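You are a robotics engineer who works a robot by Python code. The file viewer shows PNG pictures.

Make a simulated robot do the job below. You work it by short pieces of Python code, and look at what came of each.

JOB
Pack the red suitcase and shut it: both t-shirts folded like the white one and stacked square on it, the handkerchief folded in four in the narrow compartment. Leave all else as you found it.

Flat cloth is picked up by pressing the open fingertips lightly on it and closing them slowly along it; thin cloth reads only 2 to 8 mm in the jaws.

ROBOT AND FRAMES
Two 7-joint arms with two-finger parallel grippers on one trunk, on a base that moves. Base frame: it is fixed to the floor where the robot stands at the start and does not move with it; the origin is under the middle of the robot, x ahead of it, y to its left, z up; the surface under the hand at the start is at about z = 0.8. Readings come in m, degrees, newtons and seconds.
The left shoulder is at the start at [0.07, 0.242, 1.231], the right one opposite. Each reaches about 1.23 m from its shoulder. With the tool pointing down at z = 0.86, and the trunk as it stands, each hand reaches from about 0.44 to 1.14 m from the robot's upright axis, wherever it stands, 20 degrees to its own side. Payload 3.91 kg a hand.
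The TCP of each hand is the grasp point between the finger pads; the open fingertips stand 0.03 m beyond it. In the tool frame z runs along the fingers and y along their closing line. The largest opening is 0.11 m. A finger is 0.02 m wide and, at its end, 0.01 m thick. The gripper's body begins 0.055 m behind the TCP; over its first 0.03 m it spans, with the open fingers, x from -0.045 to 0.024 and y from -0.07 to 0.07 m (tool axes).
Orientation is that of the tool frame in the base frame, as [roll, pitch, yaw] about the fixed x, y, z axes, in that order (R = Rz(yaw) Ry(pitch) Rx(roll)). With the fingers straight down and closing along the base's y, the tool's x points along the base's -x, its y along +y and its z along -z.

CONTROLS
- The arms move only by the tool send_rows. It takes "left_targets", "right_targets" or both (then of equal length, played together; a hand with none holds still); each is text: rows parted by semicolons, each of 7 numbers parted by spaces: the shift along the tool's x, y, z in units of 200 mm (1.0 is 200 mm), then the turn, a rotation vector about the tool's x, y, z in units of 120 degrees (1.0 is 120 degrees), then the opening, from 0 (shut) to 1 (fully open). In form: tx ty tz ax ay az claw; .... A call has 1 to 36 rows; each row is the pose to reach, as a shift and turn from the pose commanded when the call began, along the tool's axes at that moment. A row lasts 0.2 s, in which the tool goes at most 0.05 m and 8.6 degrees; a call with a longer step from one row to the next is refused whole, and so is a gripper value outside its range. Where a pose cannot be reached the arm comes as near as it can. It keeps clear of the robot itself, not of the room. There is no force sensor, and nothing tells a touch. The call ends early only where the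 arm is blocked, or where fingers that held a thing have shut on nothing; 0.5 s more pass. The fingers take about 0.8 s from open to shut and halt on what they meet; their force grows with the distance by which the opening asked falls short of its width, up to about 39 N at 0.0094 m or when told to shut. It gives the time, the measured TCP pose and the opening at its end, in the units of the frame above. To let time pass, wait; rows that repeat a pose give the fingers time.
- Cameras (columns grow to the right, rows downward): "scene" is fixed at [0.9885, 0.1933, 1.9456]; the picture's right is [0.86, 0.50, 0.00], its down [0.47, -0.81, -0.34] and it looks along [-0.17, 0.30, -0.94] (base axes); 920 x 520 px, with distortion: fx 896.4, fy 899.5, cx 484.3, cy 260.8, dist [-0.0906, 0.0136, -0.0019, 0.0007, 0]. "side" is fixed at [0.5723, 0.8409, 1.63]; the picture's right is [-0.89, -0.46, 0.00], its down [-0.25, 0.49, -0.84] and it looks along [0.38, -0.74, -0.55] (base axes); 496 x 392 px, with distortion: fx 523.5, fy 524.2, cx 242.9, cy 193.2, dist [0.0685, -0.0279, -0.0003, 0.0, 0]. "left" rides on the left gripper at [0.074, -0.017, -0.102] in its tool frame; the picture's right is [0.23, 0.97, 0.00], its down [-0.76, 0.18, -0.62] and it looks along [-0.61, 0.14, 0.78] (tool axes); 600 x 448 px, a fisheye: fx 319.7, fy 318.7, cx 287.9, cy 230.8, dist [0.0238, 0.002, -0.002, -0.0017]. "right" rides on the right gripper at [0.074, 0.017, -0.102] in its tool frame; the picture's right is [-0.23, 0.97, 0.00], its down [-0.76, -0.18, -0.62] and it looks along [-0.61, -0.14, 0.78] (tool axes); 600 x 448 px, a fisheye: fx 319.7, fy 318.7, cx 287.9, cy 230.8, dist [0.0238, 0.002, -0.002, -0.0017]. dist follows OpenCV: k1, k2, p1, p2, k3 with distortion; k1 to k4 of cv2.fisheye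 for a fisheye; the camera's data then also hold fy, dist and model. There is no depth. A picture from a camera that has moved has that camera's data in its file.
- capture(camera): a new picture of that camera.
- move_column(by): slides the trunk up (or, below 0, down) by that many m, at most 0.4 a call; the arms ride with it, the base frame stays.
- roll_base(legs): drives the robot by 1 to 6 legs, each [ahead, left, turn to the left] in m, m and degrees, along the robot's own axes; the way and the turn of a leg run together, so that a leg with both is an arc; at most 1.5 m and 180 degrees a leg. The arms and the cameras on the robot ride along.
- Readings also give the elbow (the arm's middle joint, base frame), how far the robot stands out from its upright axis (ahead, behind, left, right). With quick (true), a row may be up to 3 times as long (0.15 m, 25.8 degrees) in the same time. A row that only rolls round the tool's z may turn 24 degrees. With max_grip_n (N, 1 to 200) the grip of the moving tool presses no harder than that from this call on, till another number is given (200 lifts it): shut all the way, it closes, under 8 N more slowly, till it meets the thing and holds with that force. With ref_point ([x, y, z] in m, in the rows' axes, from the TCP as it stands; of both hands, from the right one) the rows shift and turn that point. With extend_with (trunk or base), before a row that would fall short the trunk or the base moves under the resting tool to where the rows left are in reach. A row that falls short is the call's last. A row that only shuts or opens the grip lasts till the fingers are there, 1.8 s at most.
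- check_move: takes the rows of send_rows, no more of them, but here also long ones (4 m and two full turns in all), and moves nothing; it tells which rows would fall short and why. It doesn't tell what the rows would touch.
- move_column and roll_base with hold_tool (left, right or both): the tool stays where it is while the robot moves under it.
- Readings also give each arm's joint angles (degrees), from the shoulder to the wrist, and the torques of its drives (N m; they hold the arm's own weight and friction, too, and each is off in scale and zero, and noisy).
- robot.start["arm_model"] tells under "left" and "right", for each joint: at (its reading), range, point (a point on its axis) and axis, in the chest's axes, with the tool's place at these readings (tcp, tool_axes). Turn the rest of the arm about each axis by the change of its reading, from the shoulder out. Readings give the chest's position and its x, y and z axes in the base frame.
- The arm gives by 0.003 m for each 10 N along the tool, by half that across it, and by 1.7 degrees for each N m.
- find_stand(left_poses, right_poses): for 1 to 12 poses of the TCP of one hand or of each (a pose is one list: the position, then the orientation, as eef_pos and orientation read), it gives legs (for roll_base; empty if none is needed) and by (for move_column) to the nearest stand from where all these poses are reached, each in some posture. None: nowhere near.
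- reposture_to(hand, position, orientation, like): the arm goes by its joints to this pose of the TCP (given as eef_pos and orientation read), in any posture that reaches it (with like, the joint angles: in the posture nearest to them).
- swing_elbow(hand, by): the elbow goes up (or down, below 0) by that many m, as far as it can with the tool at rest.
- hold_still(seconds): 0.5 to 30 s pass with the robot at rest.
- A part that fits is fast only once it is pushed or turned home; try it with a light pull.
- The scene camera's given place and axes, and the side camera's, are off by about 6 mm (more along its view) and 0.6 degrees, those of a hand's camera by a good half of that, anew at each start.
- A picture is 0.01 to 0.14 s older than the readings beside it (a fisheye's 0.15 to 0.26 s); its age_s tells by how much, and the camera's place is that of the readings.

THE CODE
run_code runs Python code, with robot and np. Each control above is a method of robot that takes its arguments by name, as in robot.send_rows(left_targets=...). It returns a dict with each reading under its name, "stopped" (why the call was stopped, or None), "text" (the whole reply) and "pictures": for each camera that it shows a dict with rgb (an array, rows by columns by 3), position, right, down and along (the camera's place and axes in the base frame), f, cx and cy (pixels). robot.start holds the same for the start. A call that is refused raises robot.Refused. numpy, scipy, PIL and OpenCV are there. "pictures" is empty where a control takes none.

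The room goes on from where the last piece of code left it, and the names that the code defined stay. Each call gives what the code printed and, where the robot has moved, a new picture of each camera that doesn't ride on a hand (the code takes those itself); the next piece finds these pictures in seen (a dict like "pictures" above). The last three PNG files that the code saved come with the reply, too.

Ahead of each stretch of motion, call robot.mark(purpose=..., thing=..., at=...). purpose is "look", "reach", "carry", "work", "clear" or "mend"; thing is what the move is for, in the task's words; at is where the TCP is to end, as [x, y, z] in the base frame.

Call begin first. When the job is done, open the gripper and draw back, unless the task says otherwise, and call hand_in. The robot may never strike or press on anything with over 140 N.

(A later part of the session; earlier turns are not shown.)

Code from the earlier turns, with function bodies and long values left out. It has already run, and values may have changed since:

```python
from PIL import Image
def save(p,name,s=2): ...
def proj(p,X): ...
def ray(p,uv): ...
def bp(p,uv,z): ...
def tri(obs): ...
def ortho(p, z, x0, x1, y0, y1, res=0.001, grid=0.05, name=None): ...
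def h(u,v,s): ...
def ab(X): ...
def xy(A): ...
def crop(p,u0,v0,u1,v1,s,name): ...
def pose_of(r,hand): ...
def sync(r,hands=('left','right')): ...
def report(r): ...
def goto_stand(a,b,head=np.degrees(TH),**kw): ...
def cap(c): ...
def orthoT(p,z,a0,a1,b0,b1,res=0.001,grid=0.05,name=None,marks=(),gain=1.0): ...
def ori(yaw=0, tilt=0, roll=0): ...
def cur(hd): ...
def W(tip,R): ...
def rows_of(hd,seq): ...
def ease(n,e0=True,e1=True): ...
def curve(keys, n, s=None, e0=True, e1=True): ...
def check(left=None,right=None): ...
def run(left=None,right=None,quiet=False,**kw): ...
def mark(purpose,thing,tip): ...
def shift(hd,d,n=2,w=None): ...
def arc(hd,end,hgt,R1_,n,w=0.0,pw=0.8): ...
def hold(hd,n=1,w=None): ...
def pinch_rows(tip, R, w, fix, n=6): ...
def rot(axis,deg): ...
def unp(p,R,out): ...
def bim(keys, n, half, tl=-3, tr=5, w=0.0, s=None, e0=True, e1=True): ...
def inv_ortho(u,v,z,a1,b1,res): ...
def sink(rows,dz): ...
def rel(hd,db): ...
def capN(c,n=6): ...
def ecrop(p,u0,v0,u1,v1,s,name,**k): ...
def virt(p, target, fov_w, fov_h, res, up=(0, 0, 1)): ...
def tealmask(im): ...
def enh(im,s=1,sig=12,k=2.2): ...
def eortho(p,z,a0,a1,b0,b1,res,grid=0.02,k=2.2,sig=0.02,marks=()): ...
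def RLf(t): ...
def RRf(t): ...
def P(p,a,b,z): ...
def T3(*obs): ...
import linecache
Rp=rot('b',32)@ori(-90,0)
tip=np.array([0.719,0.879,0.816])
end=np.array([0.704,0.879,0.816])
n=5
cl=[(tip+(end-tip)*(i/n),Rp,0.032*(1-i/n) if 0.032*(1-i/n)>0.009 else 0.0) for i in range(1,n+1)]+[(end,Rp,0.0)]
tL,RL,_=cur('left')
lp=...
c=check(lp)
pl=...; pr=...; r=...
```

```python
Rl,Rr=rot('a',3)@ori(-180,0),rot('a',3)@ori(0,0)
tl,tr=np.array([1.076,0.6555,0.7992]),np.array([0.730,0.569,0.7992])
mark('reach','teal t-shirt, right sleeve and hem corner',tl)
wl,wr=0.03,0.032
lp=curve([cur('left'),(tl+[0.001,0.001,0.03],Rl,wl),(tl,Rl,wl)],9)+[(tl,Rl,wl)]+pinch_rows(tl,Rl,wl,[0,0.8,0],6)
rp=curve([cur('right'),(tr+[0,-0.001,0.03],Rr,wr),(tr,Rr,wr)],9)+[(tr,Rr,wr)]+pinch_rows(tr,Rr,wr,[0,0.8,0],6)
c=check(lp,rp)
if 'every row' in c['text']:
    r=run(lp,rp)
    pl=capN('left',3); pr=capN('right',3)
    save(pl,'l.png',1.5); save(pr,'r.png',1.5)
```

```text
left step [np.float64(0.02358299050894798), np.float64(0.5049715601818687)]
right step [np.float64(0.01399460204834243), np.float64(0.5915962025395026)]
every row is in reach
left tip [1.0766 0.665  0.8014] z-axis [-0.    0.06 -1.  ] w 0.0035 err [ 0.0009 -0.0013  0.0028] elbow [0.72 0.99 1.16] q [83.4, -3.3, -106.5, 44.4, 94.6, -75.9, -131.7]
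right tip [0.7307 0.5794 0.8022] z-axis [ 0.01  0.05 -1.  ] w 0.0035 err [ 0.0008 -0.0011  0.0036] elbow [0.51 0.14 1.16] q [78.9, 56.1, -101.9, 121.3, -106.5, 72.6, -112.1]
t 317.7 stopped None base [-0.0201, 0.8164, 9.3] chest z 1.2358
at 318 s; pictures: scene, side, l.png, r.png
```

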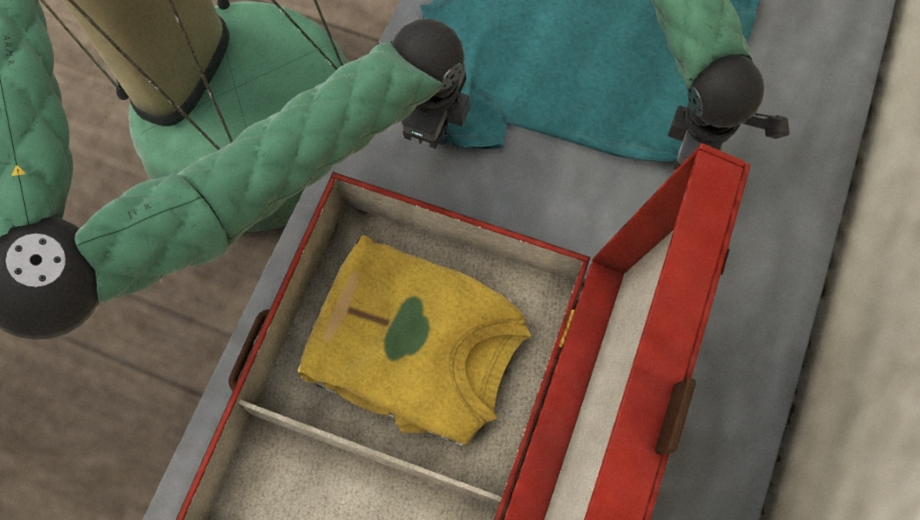

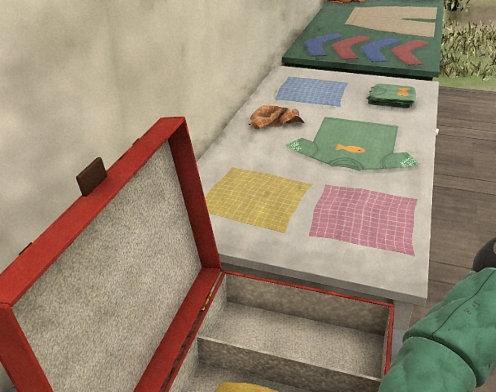

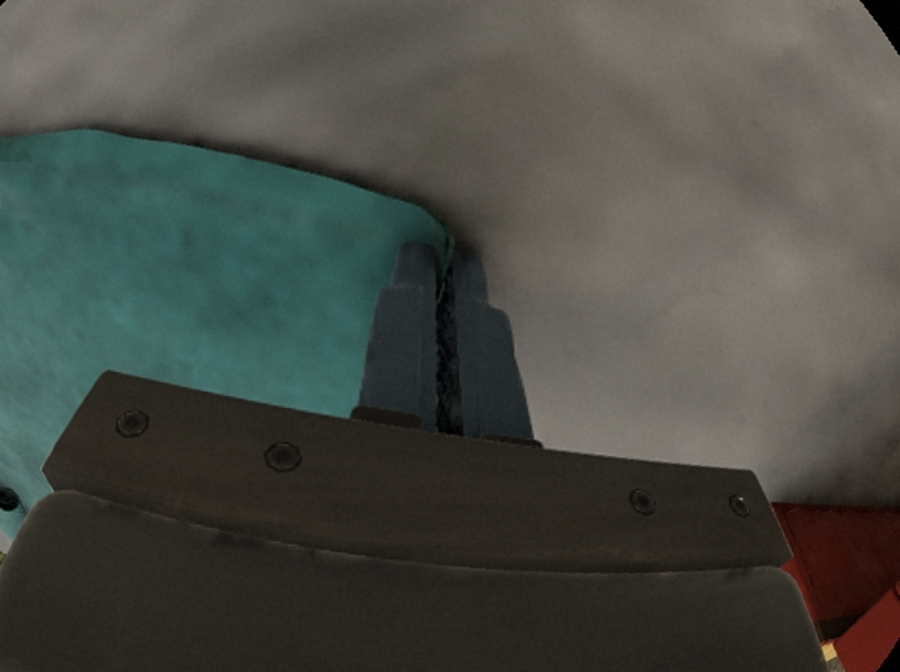

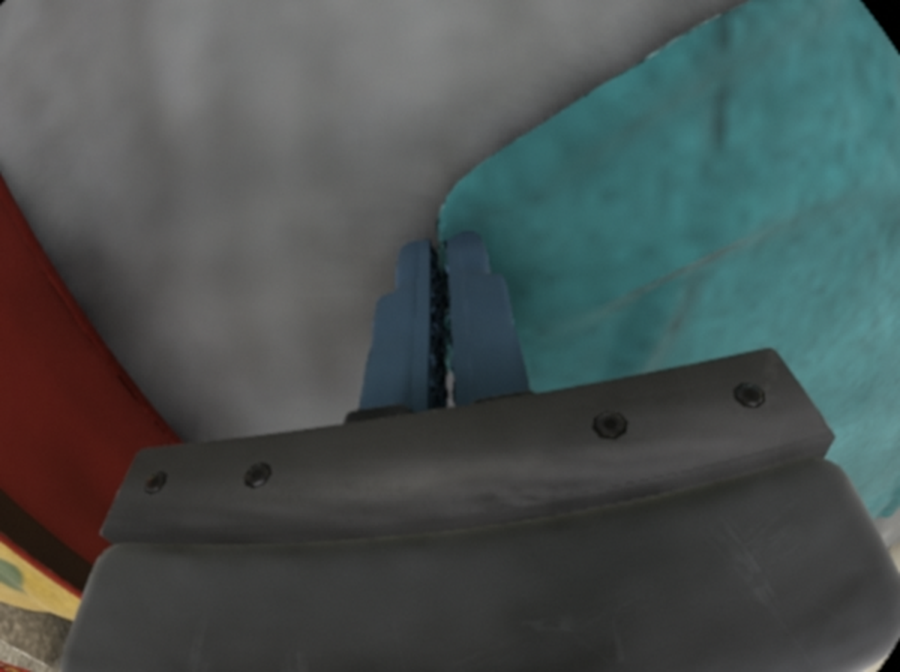

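```python
mark('work','teal t-shirt, fold right side in',[0.73,0.842,0.822])
lp=arc('left',[1.076,0.757,0.824],0.027,rot('a',-42)@ori(-180,0),16)
rp=arc('right',[0.730,0.842,0.823],0.093,rot('a',-42)@ori(0,0),16)
c=check(lp,rp)
if 'every row' in c['text']:
    r=run(lp,rp)
    pl=capN('left',3); pr=capN('right',3); ps=capN('scene')
    save(pl,'l.png',1.5); save(pr,'r.png',1.5)
    Image.fromarray(eortho(ps,0.808,0.58,1.18,0.6,1.0,0.0006,grid=0.05)).save('s.png')
```

```text
left step [np.float64(0.012344502608749551), np.float64(3.504638671875)]
right step [np.float64(0.03153887199579466), np.float64(3.5046386718750004)]
every row is in reach
left tip [1.0764 0.7568 0.8244] z-axis [-0.   -0.67 -0.74] w 0.0031 err [ 0.0005 -0.0001  0.0004] elbow [0.68 1.21 1.09] q [73.1, 20.6, -86.3, 63.0, 113.0, -55.2, -151.8]
right tip [0.7306 0.8413 0.8226] z-axis [ 0.   -0.67 -0.75] w 0.0031 err [ 0.0007 -0.0007 -0.0003] elbow [0.73 0.55 1.24] q [92.2, 5.5, -119.4, 100.8, -90.2, 102.4, -84.4]
t 322.0 stopped None base [-0.0201, 0.8164, 9.3] chest z 1.2359
at 323 s; pictures: scene, side, l.png, r.png, s.png
```

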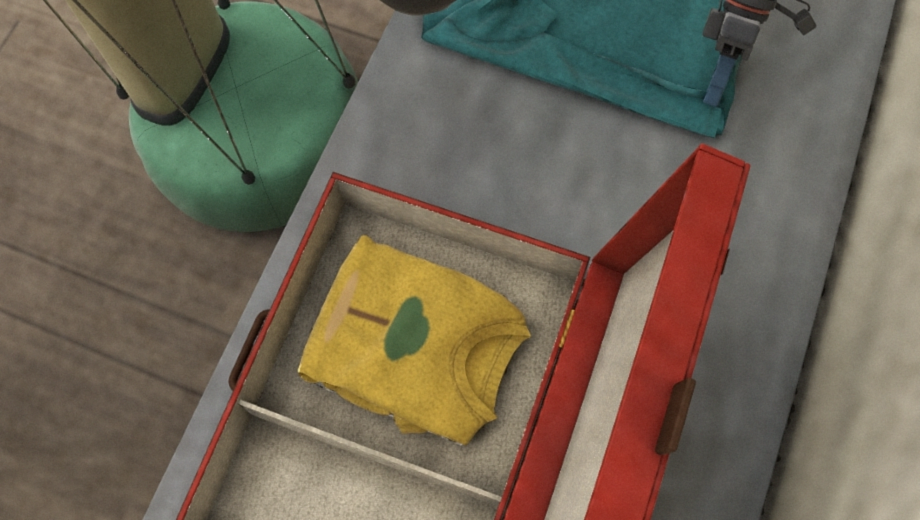

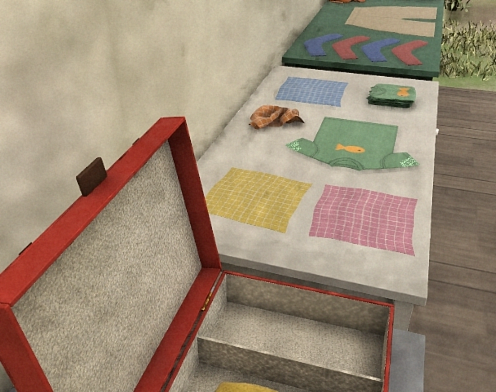

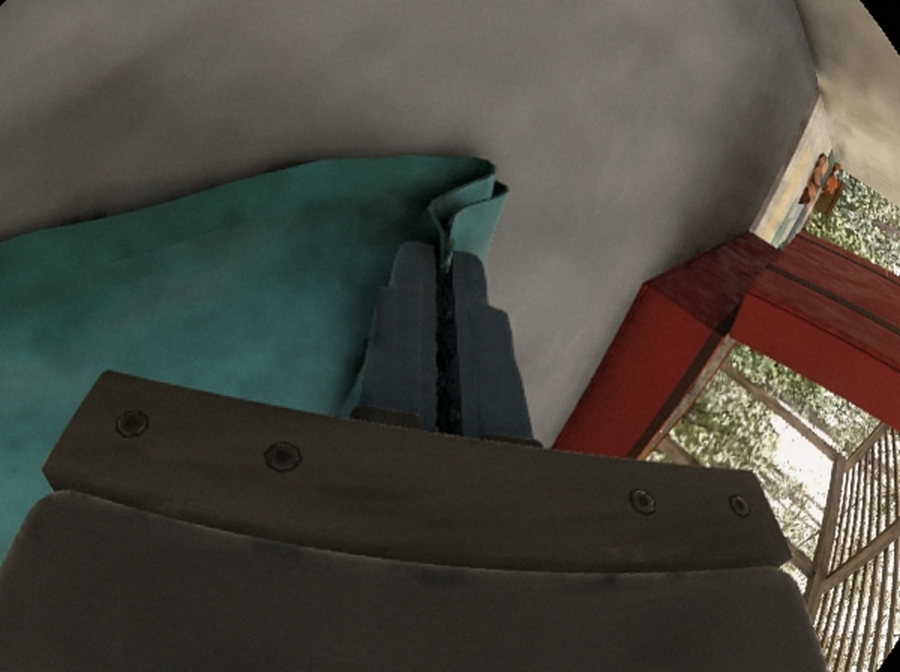

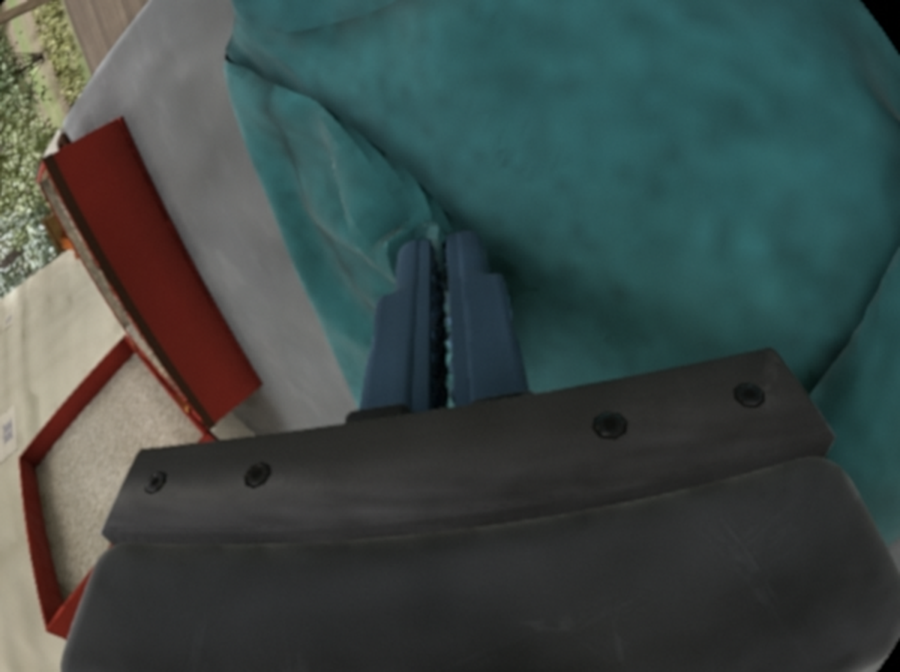

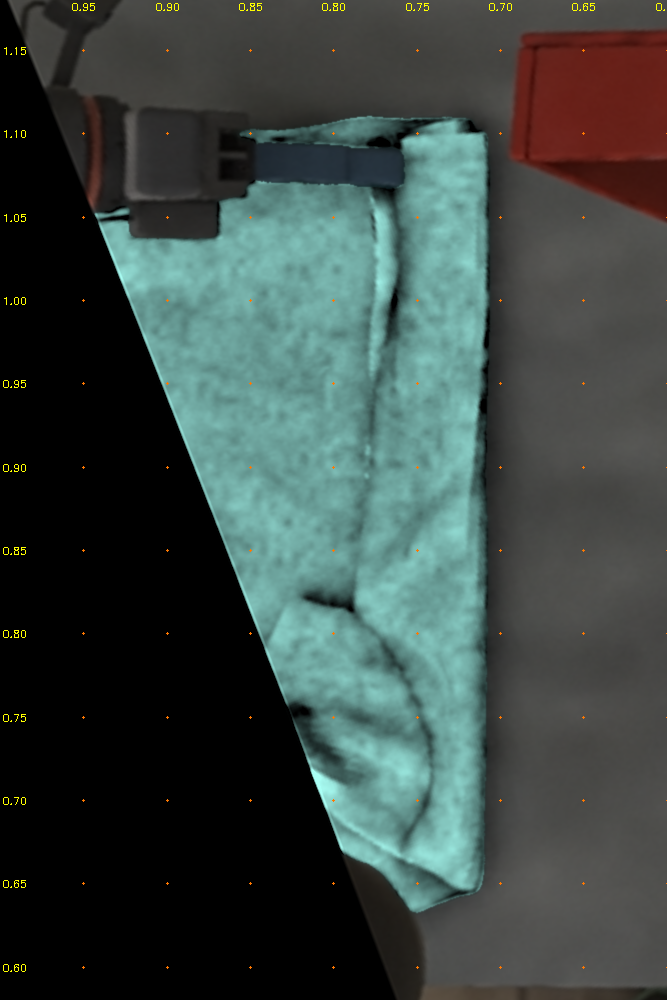

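```python
Rl=cur('left')[1];Rr=cur('right')[1]
mark('reach','teal t-shirt, left sleeve and hem corner',[0.77,0.93,0.94])
lp=curve([cur('left'),([1.076,0.765,0.822],Rl,0.0),([1.076,0.772,0.826],Rl,0.022),([1.076,0.783,0.832],Rl,0.025),([1.076,0.82,0.87],rot('a',-32)@ori(-180,0),0.03),([1.078,0.965,0.90],rot('a',-3)@ori(-180,0),0.03)],17,s=[0,0.08,0.22,0.32,0.52,1],e0=False)
rp=curve([cur('right'),([0.730,0.852,0.821],Rr,0.0),([0.730,0.859,0.826],Rr,0.022),([0.730,0.870,0.834],Rr,0.025),([0.735,0.895,0.875],rot('a',-28)@ori(0,0),0.03),([0.765,0.925,0.94],rot('a',5)@ori(0,4),0.032)],17,s=[0,0.08,0.22,0.32,0.52,1],e0=False)
c=check(lp,rp)
if 'every row' in c['text']:
    r=run(lp,rp)
    pl=capN('left'); pr=capN('right'); ps=capN('scene')
    a=eortho(pl,0.808,0.58,1.18,0.68,1.12,0.0007,grid=0.05); b=eortho(pr,0.808,0.58,1.18,0.68,1.12,0.0007,grid=0.05)
    Image.fromarray(np.hstack([a,b])).save('o1.png')
    save(pr,'r.png',2)
```

```text
left step [np.float64(0.020362401747087353), np.float64(3.7902586197926516)]
right step [np.float64(0.018986952768085052), np.float64(4.883106777940381)]
every row is in reach
left tip [1.078  0.9649 0.9002] z-axis [-0.   -0.06 -1.  ] w 0.0293 err [0.0001 0.     0.0002] elbow [0.68 1.28 1.23] q [90.4, 28.0, -102.8, 70.6, 96.6, -75.7, -138.2]
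right tip [0.766  0.9248 0.9407] z-axis [-0.06  0.08 -0.99] w 0.0324 err [ 0.0009 -0.      0.0007] elbow [0.7  0.41 1.25] q [91.9, 20.4, -99.5, 107.3, -87.5, 76.3, -94.1]
t 326.7 stopped None base [-0.0201, 0.8164, 9.3] chest z 1.2348
at 327 s; pictures: scene, side, o1.png, r.png
```

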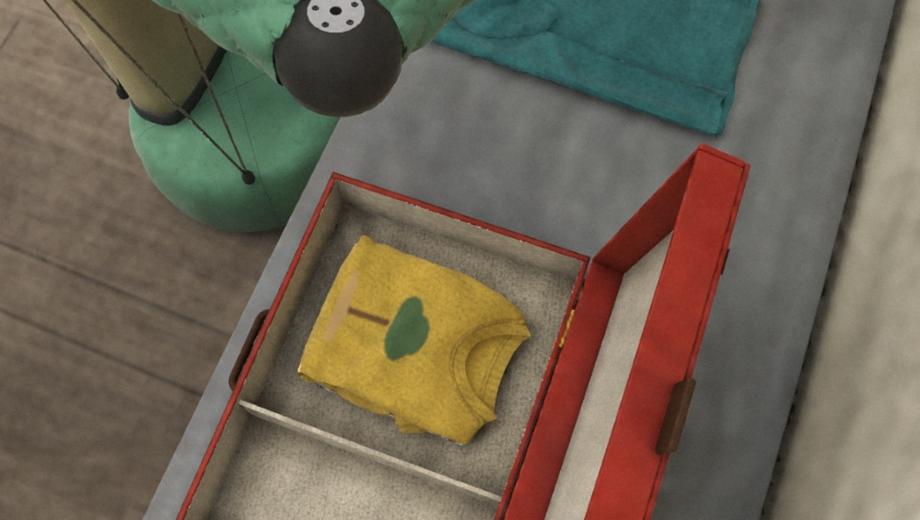

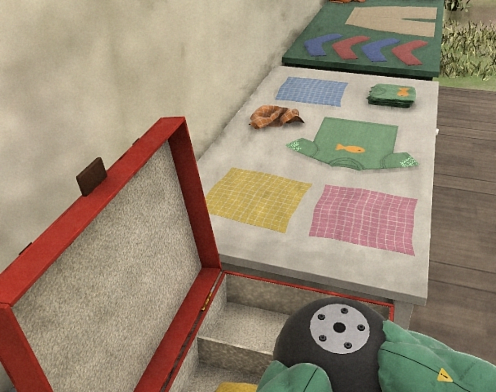

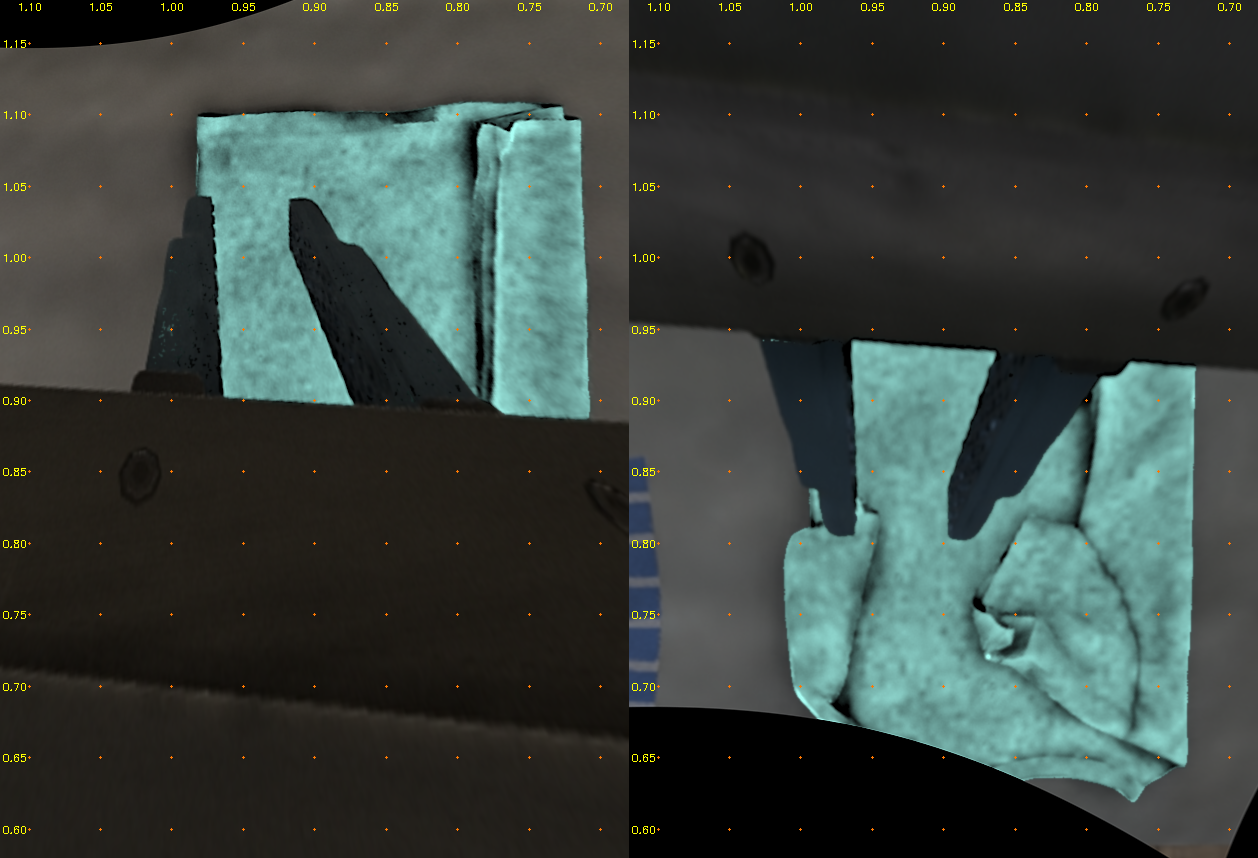

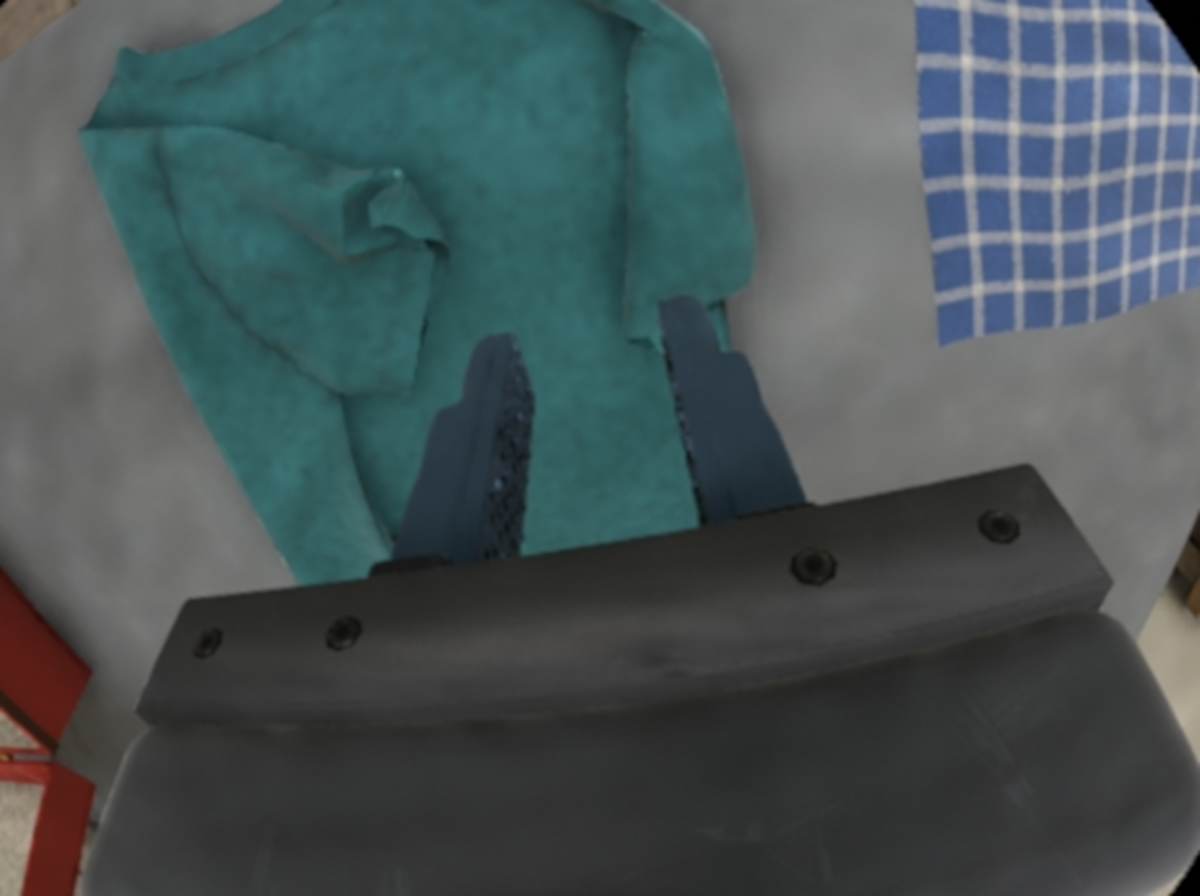

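```python
Rl,Rr=rot('a',-3)@ori(-180,0),ori(-5,0)
tl,tr=np.array([1.080,0.9705,0.7992]),np.array([0.801,0.958,0.8022])
mark('reach','teal t-shirt, left sleeve and hem corner',tr)
wl,wr=0.03,0.032
lp=curve([cur('left'),(tl+[0,-0.001,0.03],Rl,wl),(tl,Rl,wl)],9)+[(tl,Rl,wl)]+pinch_rows(tl,Rl,wl,[0,-0.8,0],6)
rp=curve([cur('right'),(tr+[-0.002,-0.002,0.03],Rr,wr),(tr,Rr,wr)],9)+[(tr,Rr,wr)]+pinch_rows(tr,Rr,wr,[0.07,0.8,0],6)
c=check(lp,rp)
if 'every row' in c['text']:
    r=run(lp,rp)
    pl=capN('left',3); pr=capN('right',3)
    save(pl,'l.png',1.5); save(pr,'r.png',2)
```

```text
left step [np.float64(0.013988690931855709), np.float64(1.1918965323856936e-15)]
right step [np.float64(0.020283905085648934), np.float64(1.4338456156338681)]
every row is in reach
left tip [1.0806 0.9609 0.8014] z-axis [ 0.   -0.06 -1.  ] w 0.0031 err [0.0003 0.0013 0.0028] elbow [0.68 1.25 1.18] q [84.4, 25.5, -104.0, 65.8, 94.2, -70.4, -139.9]
right tip [0.8028 0.9691 0.8055] z-axis [-0. -0. -1.] w 0.0047 err [ 0.0009 -0.0003  0.0039] elbow [0.72 0.5  1.18] q [85.6, 11.4, -106.6, 95.2, -96.7, 73.1, -89.3]
t 330.4 stopped None base [-0.0201, 0.8164, 9.3] chest z 1.2343
at 330 s; pictures: scene, side, l.png, r.png
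```

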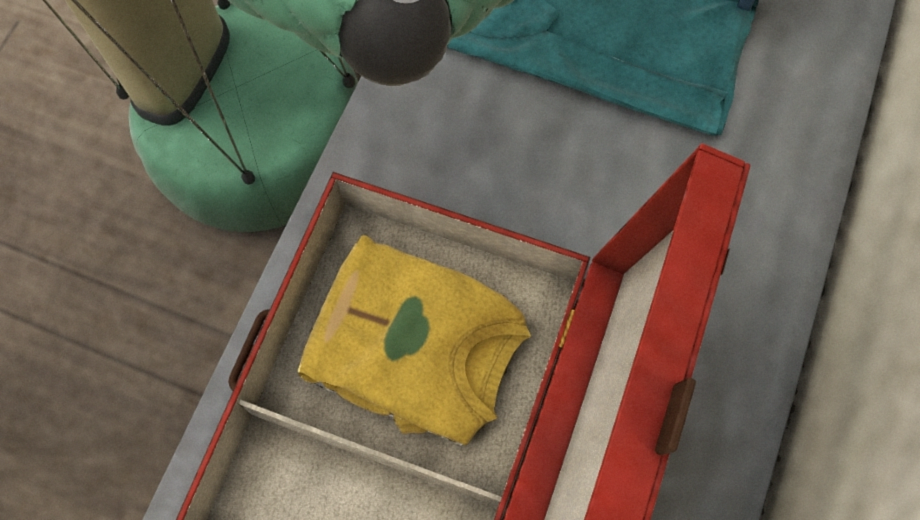

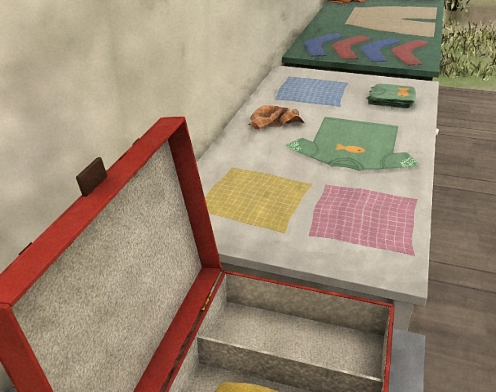

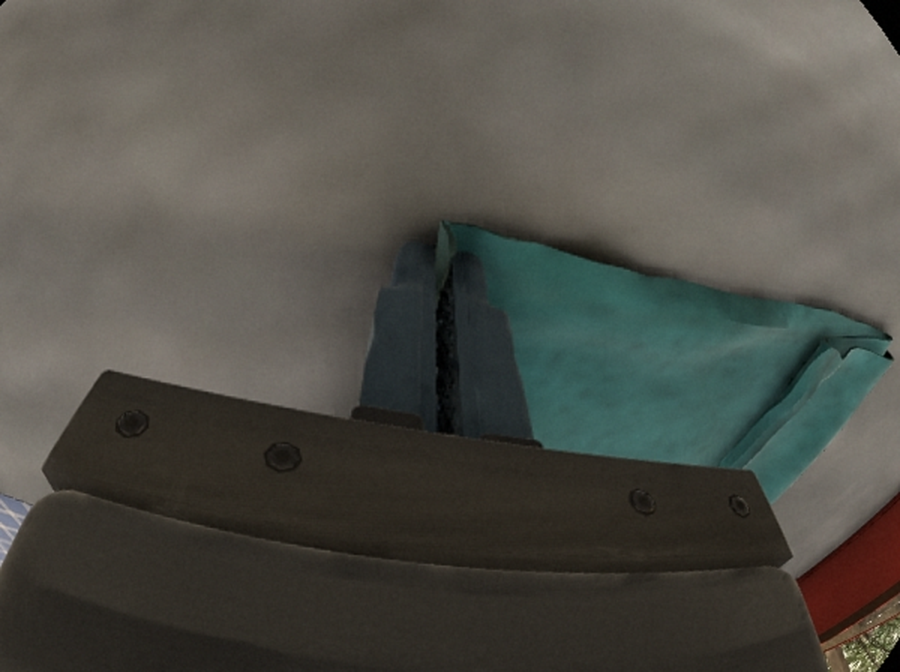

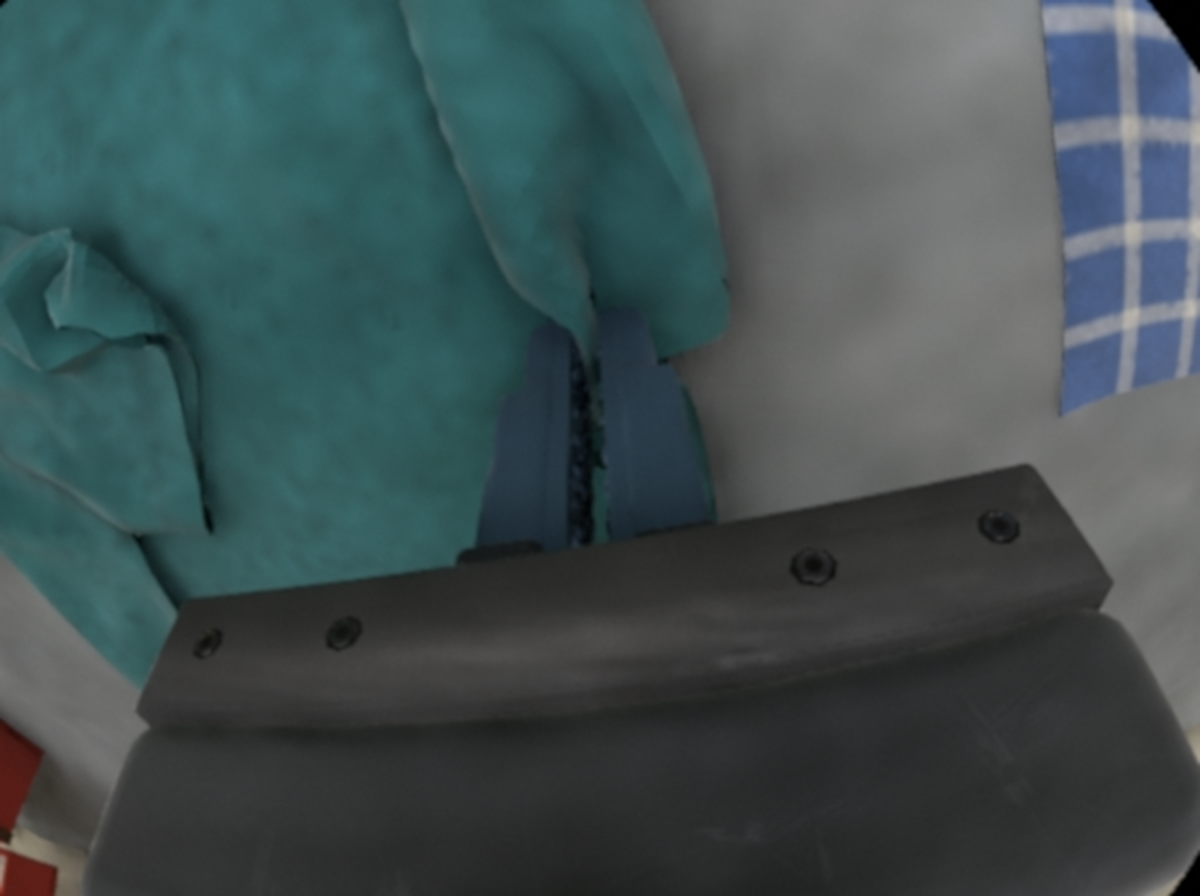

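```python
mark('work','teal t-shirt, fold left side in',[0.745,0.79,0.828])
rp=curve([cur('right'),((0.785,0.978,0.835),ori(-10,0),0),((0.765,0.975,0.87),ori(-16,0),0)],7)
lp=curve([cur('left'),((1.08,0.957,0.812),rot('a',3)@ori(-180,0),0)],7)
r=run(lp,rp)
pl=capN('left',3); pr=capN('right',3)
save(pl,'l.png',1.5); save(pr,'r.png',2)
```

```text
left tip [1.0797 0.9568 0.8121] z-axis [-0.    0.05 -1.  ] w 0.0027 err [-0.0002 -0.0001  0.0001] elbow [0.69 1.24 1.2 ] q [86.7, 23.5, -107.1, 66.1, 92.4, -73.4, -137.2]
right tip [0.7665 0.9741 0.8698] z-axis [ 0. -0. -1.] w 0.0047 err [ 0.0016 -0.0006 -0.0002] elbow [0.72 0.49 1.22] q [89.0, 12.4, -103.8, 102.0, -94.7, 76.5, -73.5]
t 332.2 stopped None base [-0.0201, 0.8164, 9.3] chest z 1.2348
at 333 s; pictures: scene, side, l.png, r.png
```

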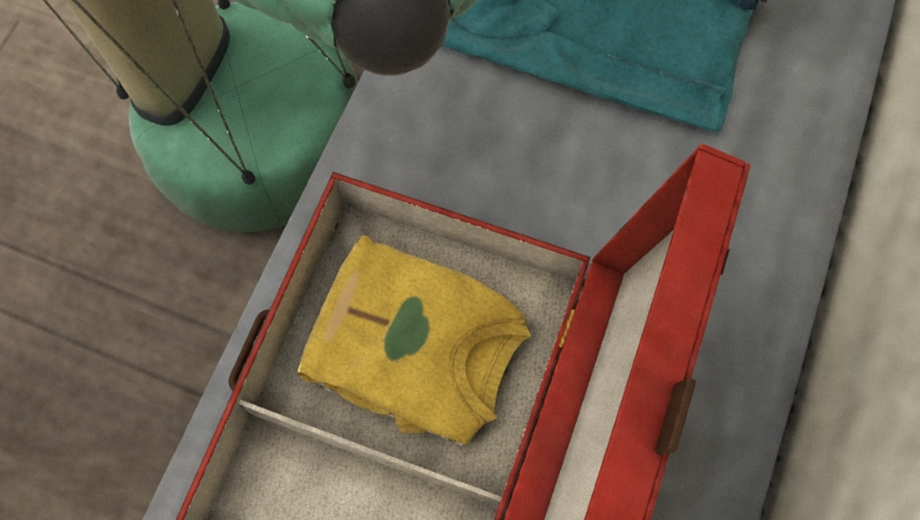

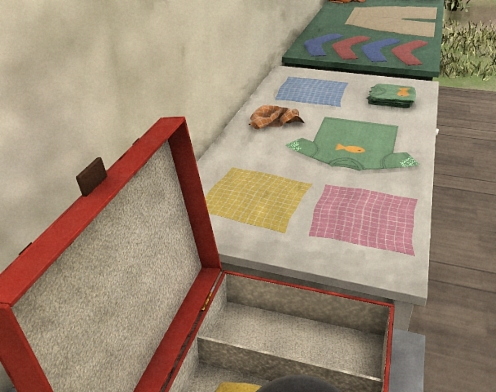

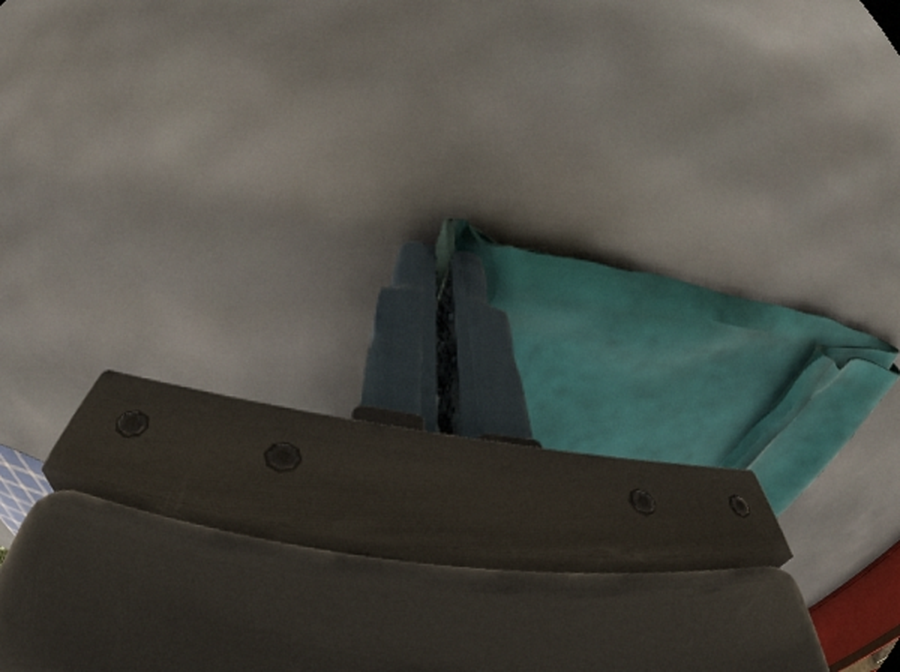

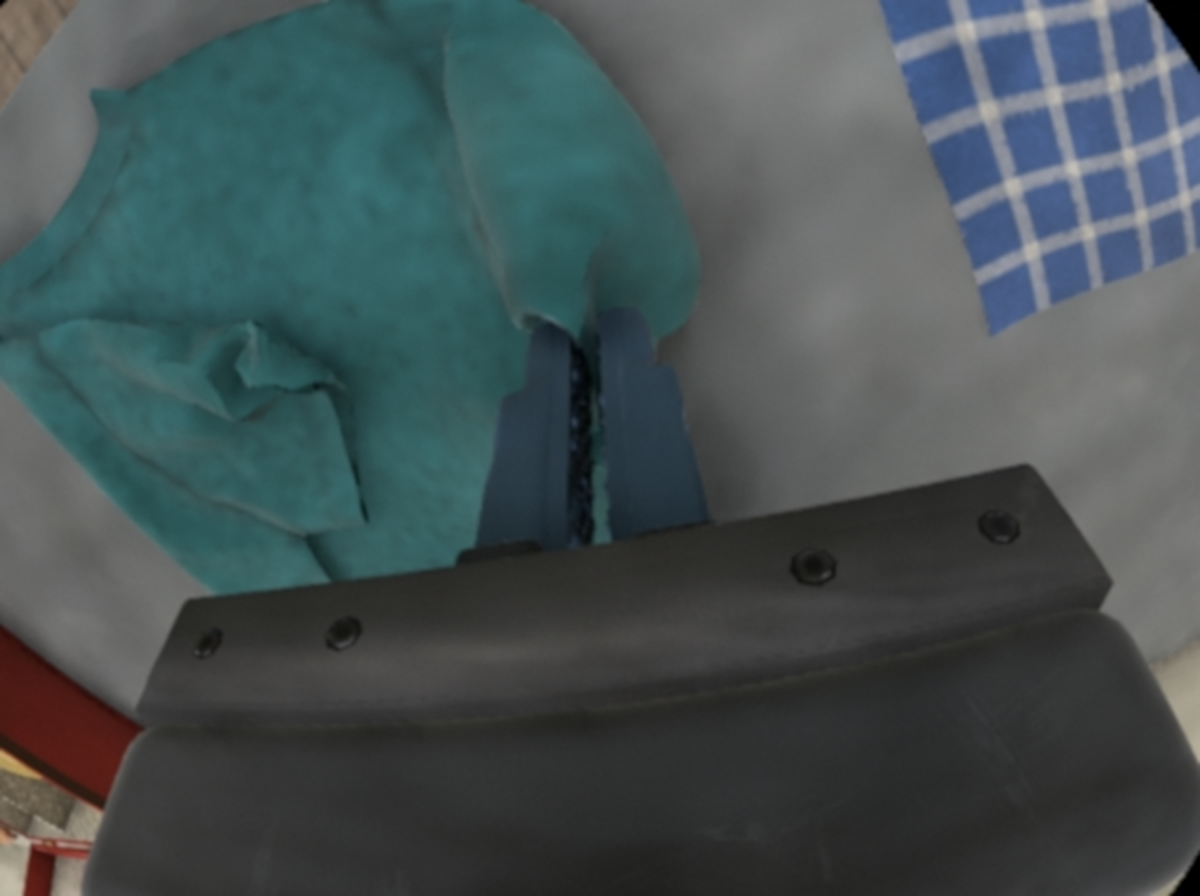

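```python
ps0=ps; ps=capN('scene')
a=eortho(ps0,0.808,0.58,1.15,0.68,0.95,0.0007,grid=0.05);a2=eortho(ps,0.808,0.58,1.15,0.68,0.95,0.0007,grid=0.05); b=eortho(pr,0.808,0.58,1.15,0.68,1.12,0.0007,grid=0.05)
Image.fromarray(np.hstack([a,a2,b])).save('o1.png')
print(r['text'])
```

```text
t: 332.2
left_eef_pos: [0.9112, 1.1173, 0.8421]
left_orientation: [-177.3, 0.2, 9.1]
left_gripper_width: 0.0027
left_joint angles: [86.7, 23.5, -107.1, 66.1, 92.4, -73.4, -137.2]
left_joint torques: [57.23, -0.21, 14.42, -2.67, -0.46, 0.32, 0.23]
left_elbow: [0.482, 1.333, 1.196]
right_eef_pos: [0.599, 1.0852, 0.8998]
right_orientation: [180.0, 0.1, 173.2]
right_gripper_width: 0.0047
right_joint angles: [89.0, 12.4, -103.8, 102.0, -94.7, 76.5, -73.5]
right_joint torques: [48.39, 2.02, 20.13, 2.86, 0.29, -0.11, 0.06]
right_elbow: [0.631, 0.598, 1.217]
left joints allow a turn about the tool's z of: [30.0, -310.0]
right joints allow a turn about the tool's z of: [250.0, -90.0]
trunk travel left (down, up): [-0.681, 0.259]
robot x, y, heading: [-0.0201, 0.8164, 9.3]
stands out: [1.07, 0.27, 0.52, 0.4]
chest position: [-0.0054, 0.822, 1.2348]
chest axes: [[0.9866, 0.1629, -0.0117], [-0.1629, 0.9866, -0.0012], [0.0114, 0.0031, 0.9999]]
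at 333 s; pictures: o1.png
```

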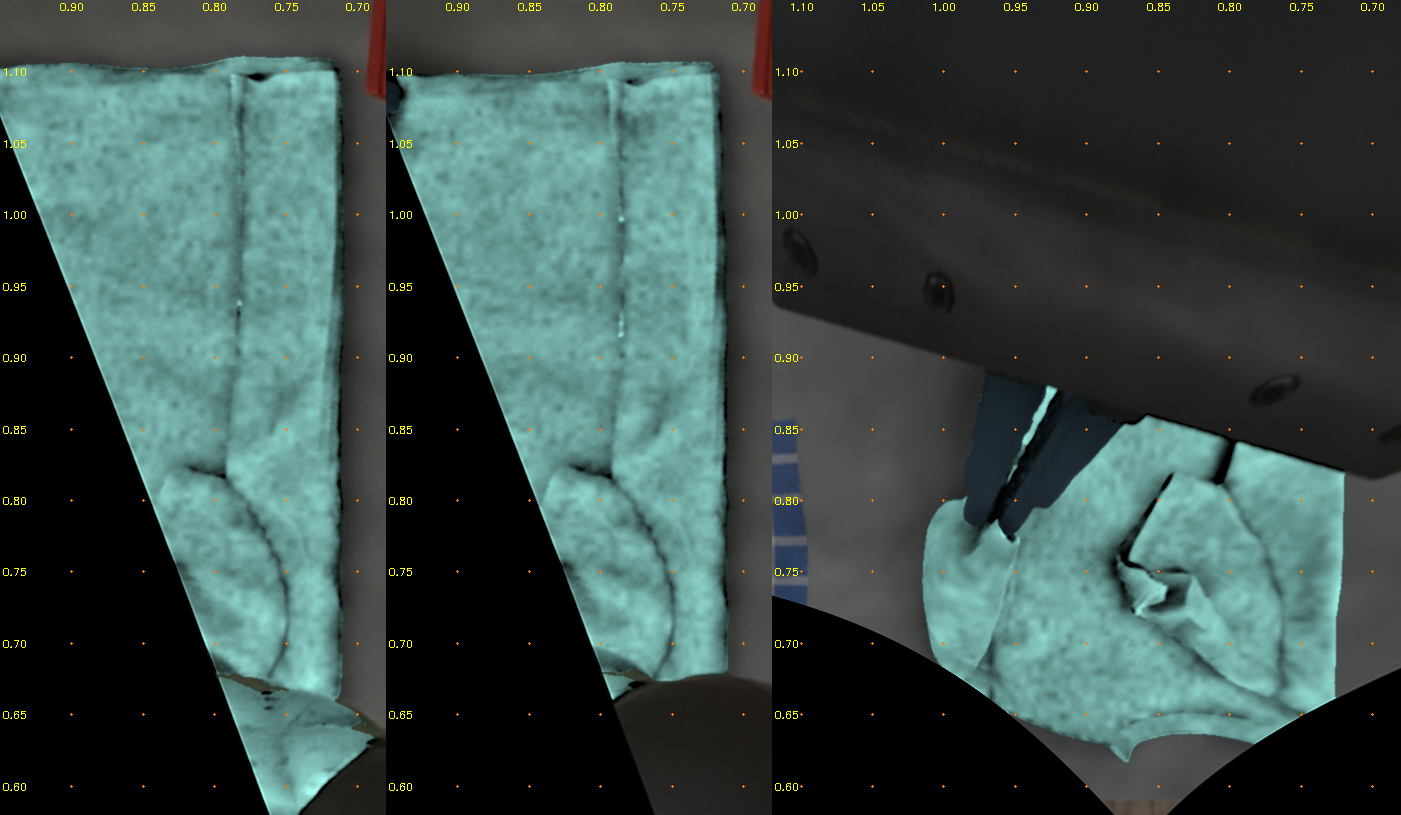

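```python
s=[0,0.33,0.66,1]
rp=curve([cur('right'),((0.771,0.925,0.903),rot('a',8)@ori(-22,0),0),((0.772,0.85,0.882),rot('a',18)@ori(-27,0),0),((0.770,0.795,0.83),rot('a',28)@ori(-30,0),0)],13,s=s)
lp=curve([cur('left'),((1.078,0.934,0.835),rot('a',16)@ori(-180,0),0),((1.077,0.90,0.839),rot('a',30)@ori(-180,0),0),((1.076,0.872,0.825),rot('a',42)@ori(-180,0),0)],13,s=s)
c=check(lp,rp)
if 'every row' in c['text']:
    r=run(lp,rp)
    pl=capN('left'); pr=capN('right'); ps=capN('scene')
    a=eortho(pl,0.808,0.58,1.15,0.68,1.02,0.0007,grid=0.05);a2=eortho(ps,0.808,0.58,1.15,0.68,1.02,0.0007,grid=0.05); b=eortho(pr,0.808,0.58,1.15,0.68,1.02,0.0007,grid=0.05)
    Image.fromarray(np.hstack([a,a2,b])).save('o1.png')
    save(pl,'l.png',1.5); save(pr,'r.png',1.5)
```

```text
left step [np.float64(0.012562278306073975), np.float64(4.074426559633663)]
right step [np.float64(0.02622419467882143), np.float64(3.252992951509354)]
every row is in reach
left tip [1.0763 0.8693 0.8253] z-axis [-0.    0.67 -0.74] w 0.0027 err [ 0.0007 -0.0026  0.0003] elbow [0.72 1.03 1.2 ] q [88.5, 0.8, -121.7, 51.2, 81.9, -96.5, -129.0]
right tip [0.7701 0.7943 0.8302] z-axis [-0.    0.47 -0.88] w 0.0047 err [ 0.0002 -0.0007  0.0002] elbow [0.6  0.23 1.14] q [78.5, 42.2, -99.5, 115.0, -97.1, 51.3, -78.5]
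t 336.5 stopped None base [-0.0201, 0.8164, 9.3] chest z 1.2343
at 337 s; pictures: scene, side, o1.png, l.png, r.png
```

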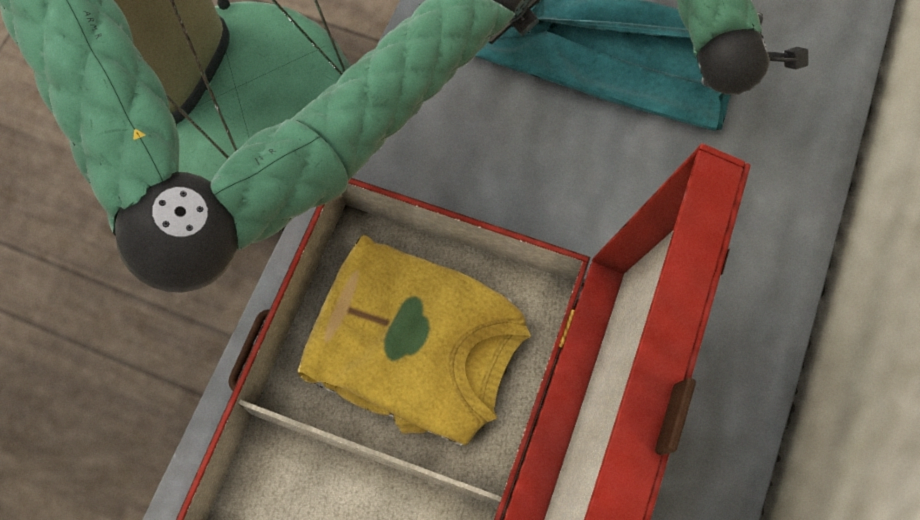

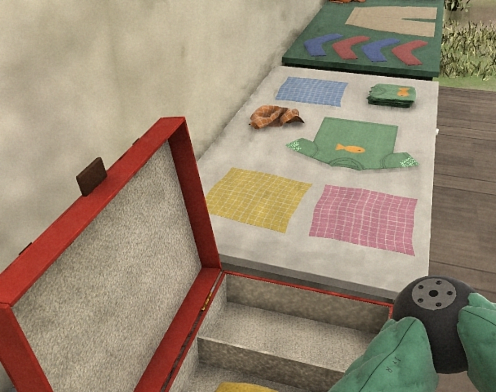

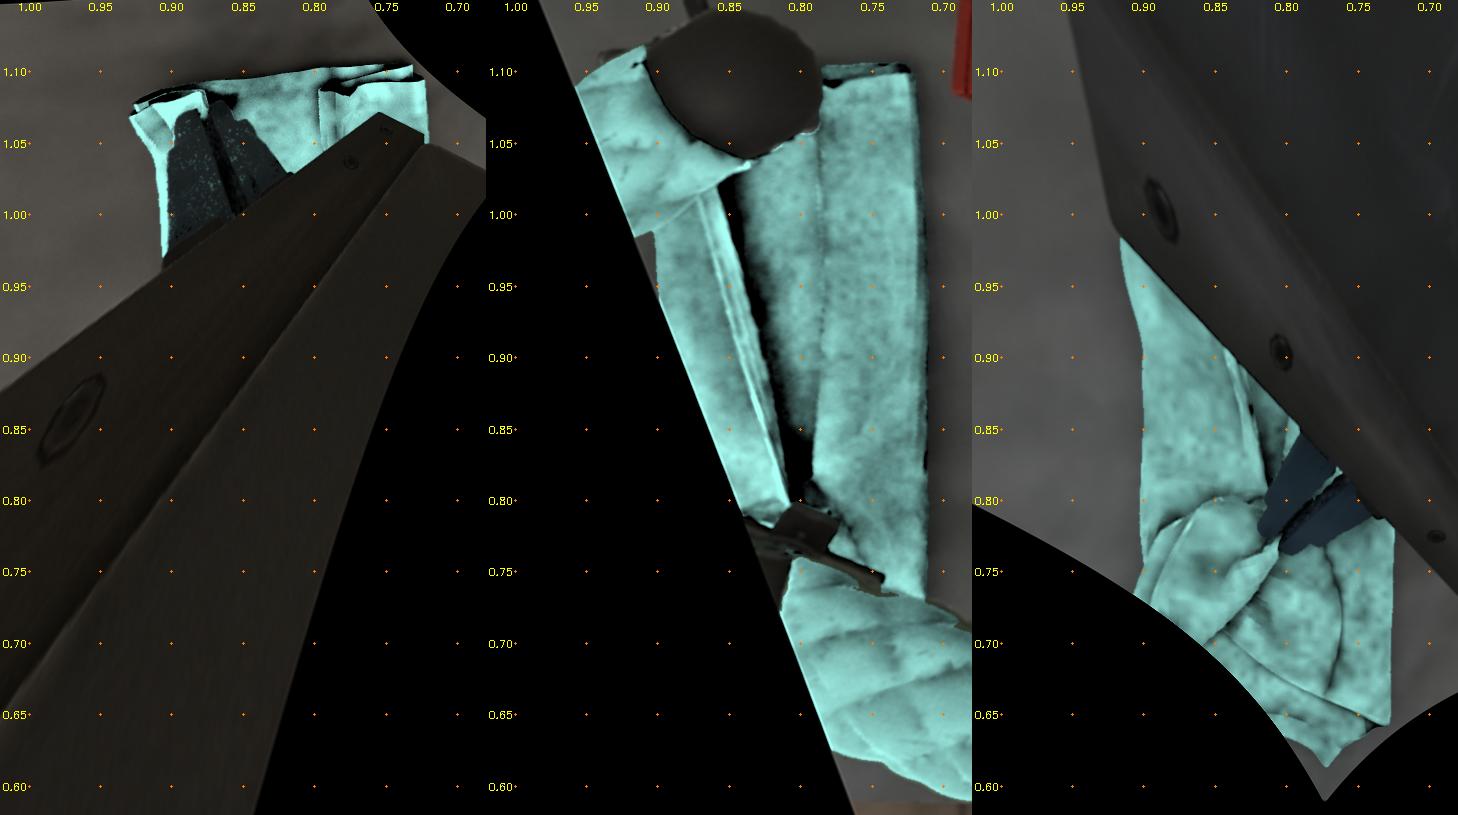

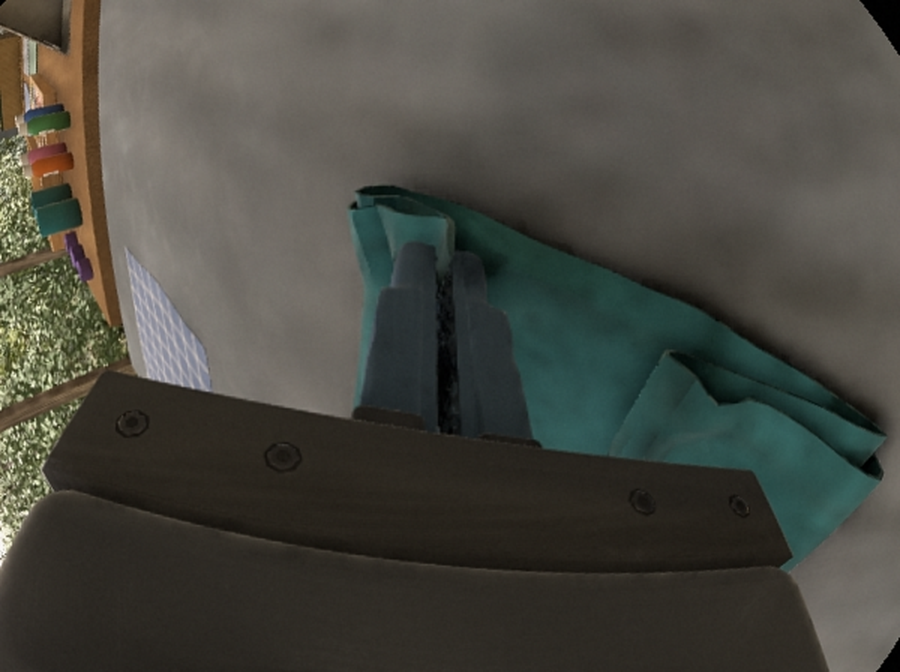

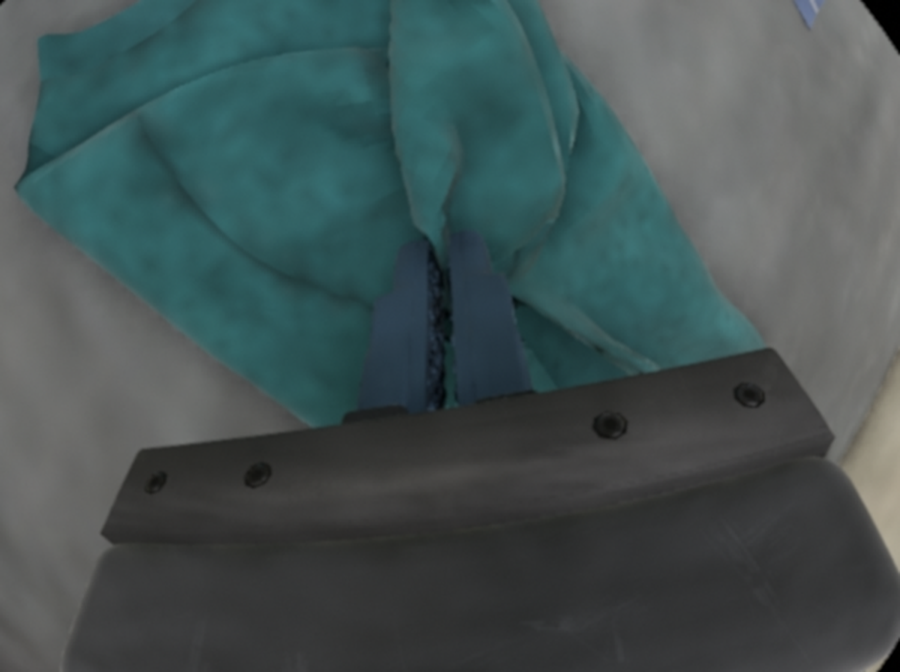

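```python
Rl=cur('left')[1];Rr=cur('right')[1]
rp=curve([cur('right'),((0.786,0.824,0.826),rot('a',22)@ori(-25,0),0)],5)
lp=curve([cur('left'),((1.09,0.864,0.823),Rl,0)],5)
r=run(lp,rp)
pl=capN('left'); pr=capN('right'); ps=capN('scene')
a=eortho(pl,0.808,0.58,1.15,0.68,1.02,0.0007,grid=0.05);a2=eortho(ps,0.808,0.58,1.15,0.68,1.02,0.0007,grid=0.05); b=eortho(pr,0.808,0.58,1.15,0.68,1.02,0.0007,grid=0.05)
Image.fromarray(np.hstack([a,a2,b])).save('o1.png')
save(pr,'r.png',1.5)
```

```text
left tip [1.0905 0.8619 0.8237] z-axis [ 0.    0.67 -0.74] w 0.0027 err [ 0.0008 -0.002   0.0007] elbow [0.72 1.01 1.19] q [87.4, -1.3, -121.5, 46.2, 81.5, -96.4, -131.5]
right tip [0.7862 0.8231 0.827 ] z-axis [-0.    0.38 -0.93] w 0.0047 err [ 0.0004 -0.0009  0.001 ] elbow [0.63 0.28 1.15] q [80.4, 36.6, -100.6, 111.7, -98.5, 56.3, -79.7]
t 338.1 stopped None base [-0.0201, 0.8164, 9.3] chest z 1.2343
at 340 s; pictures: scene, side, o1.png, r.png
```

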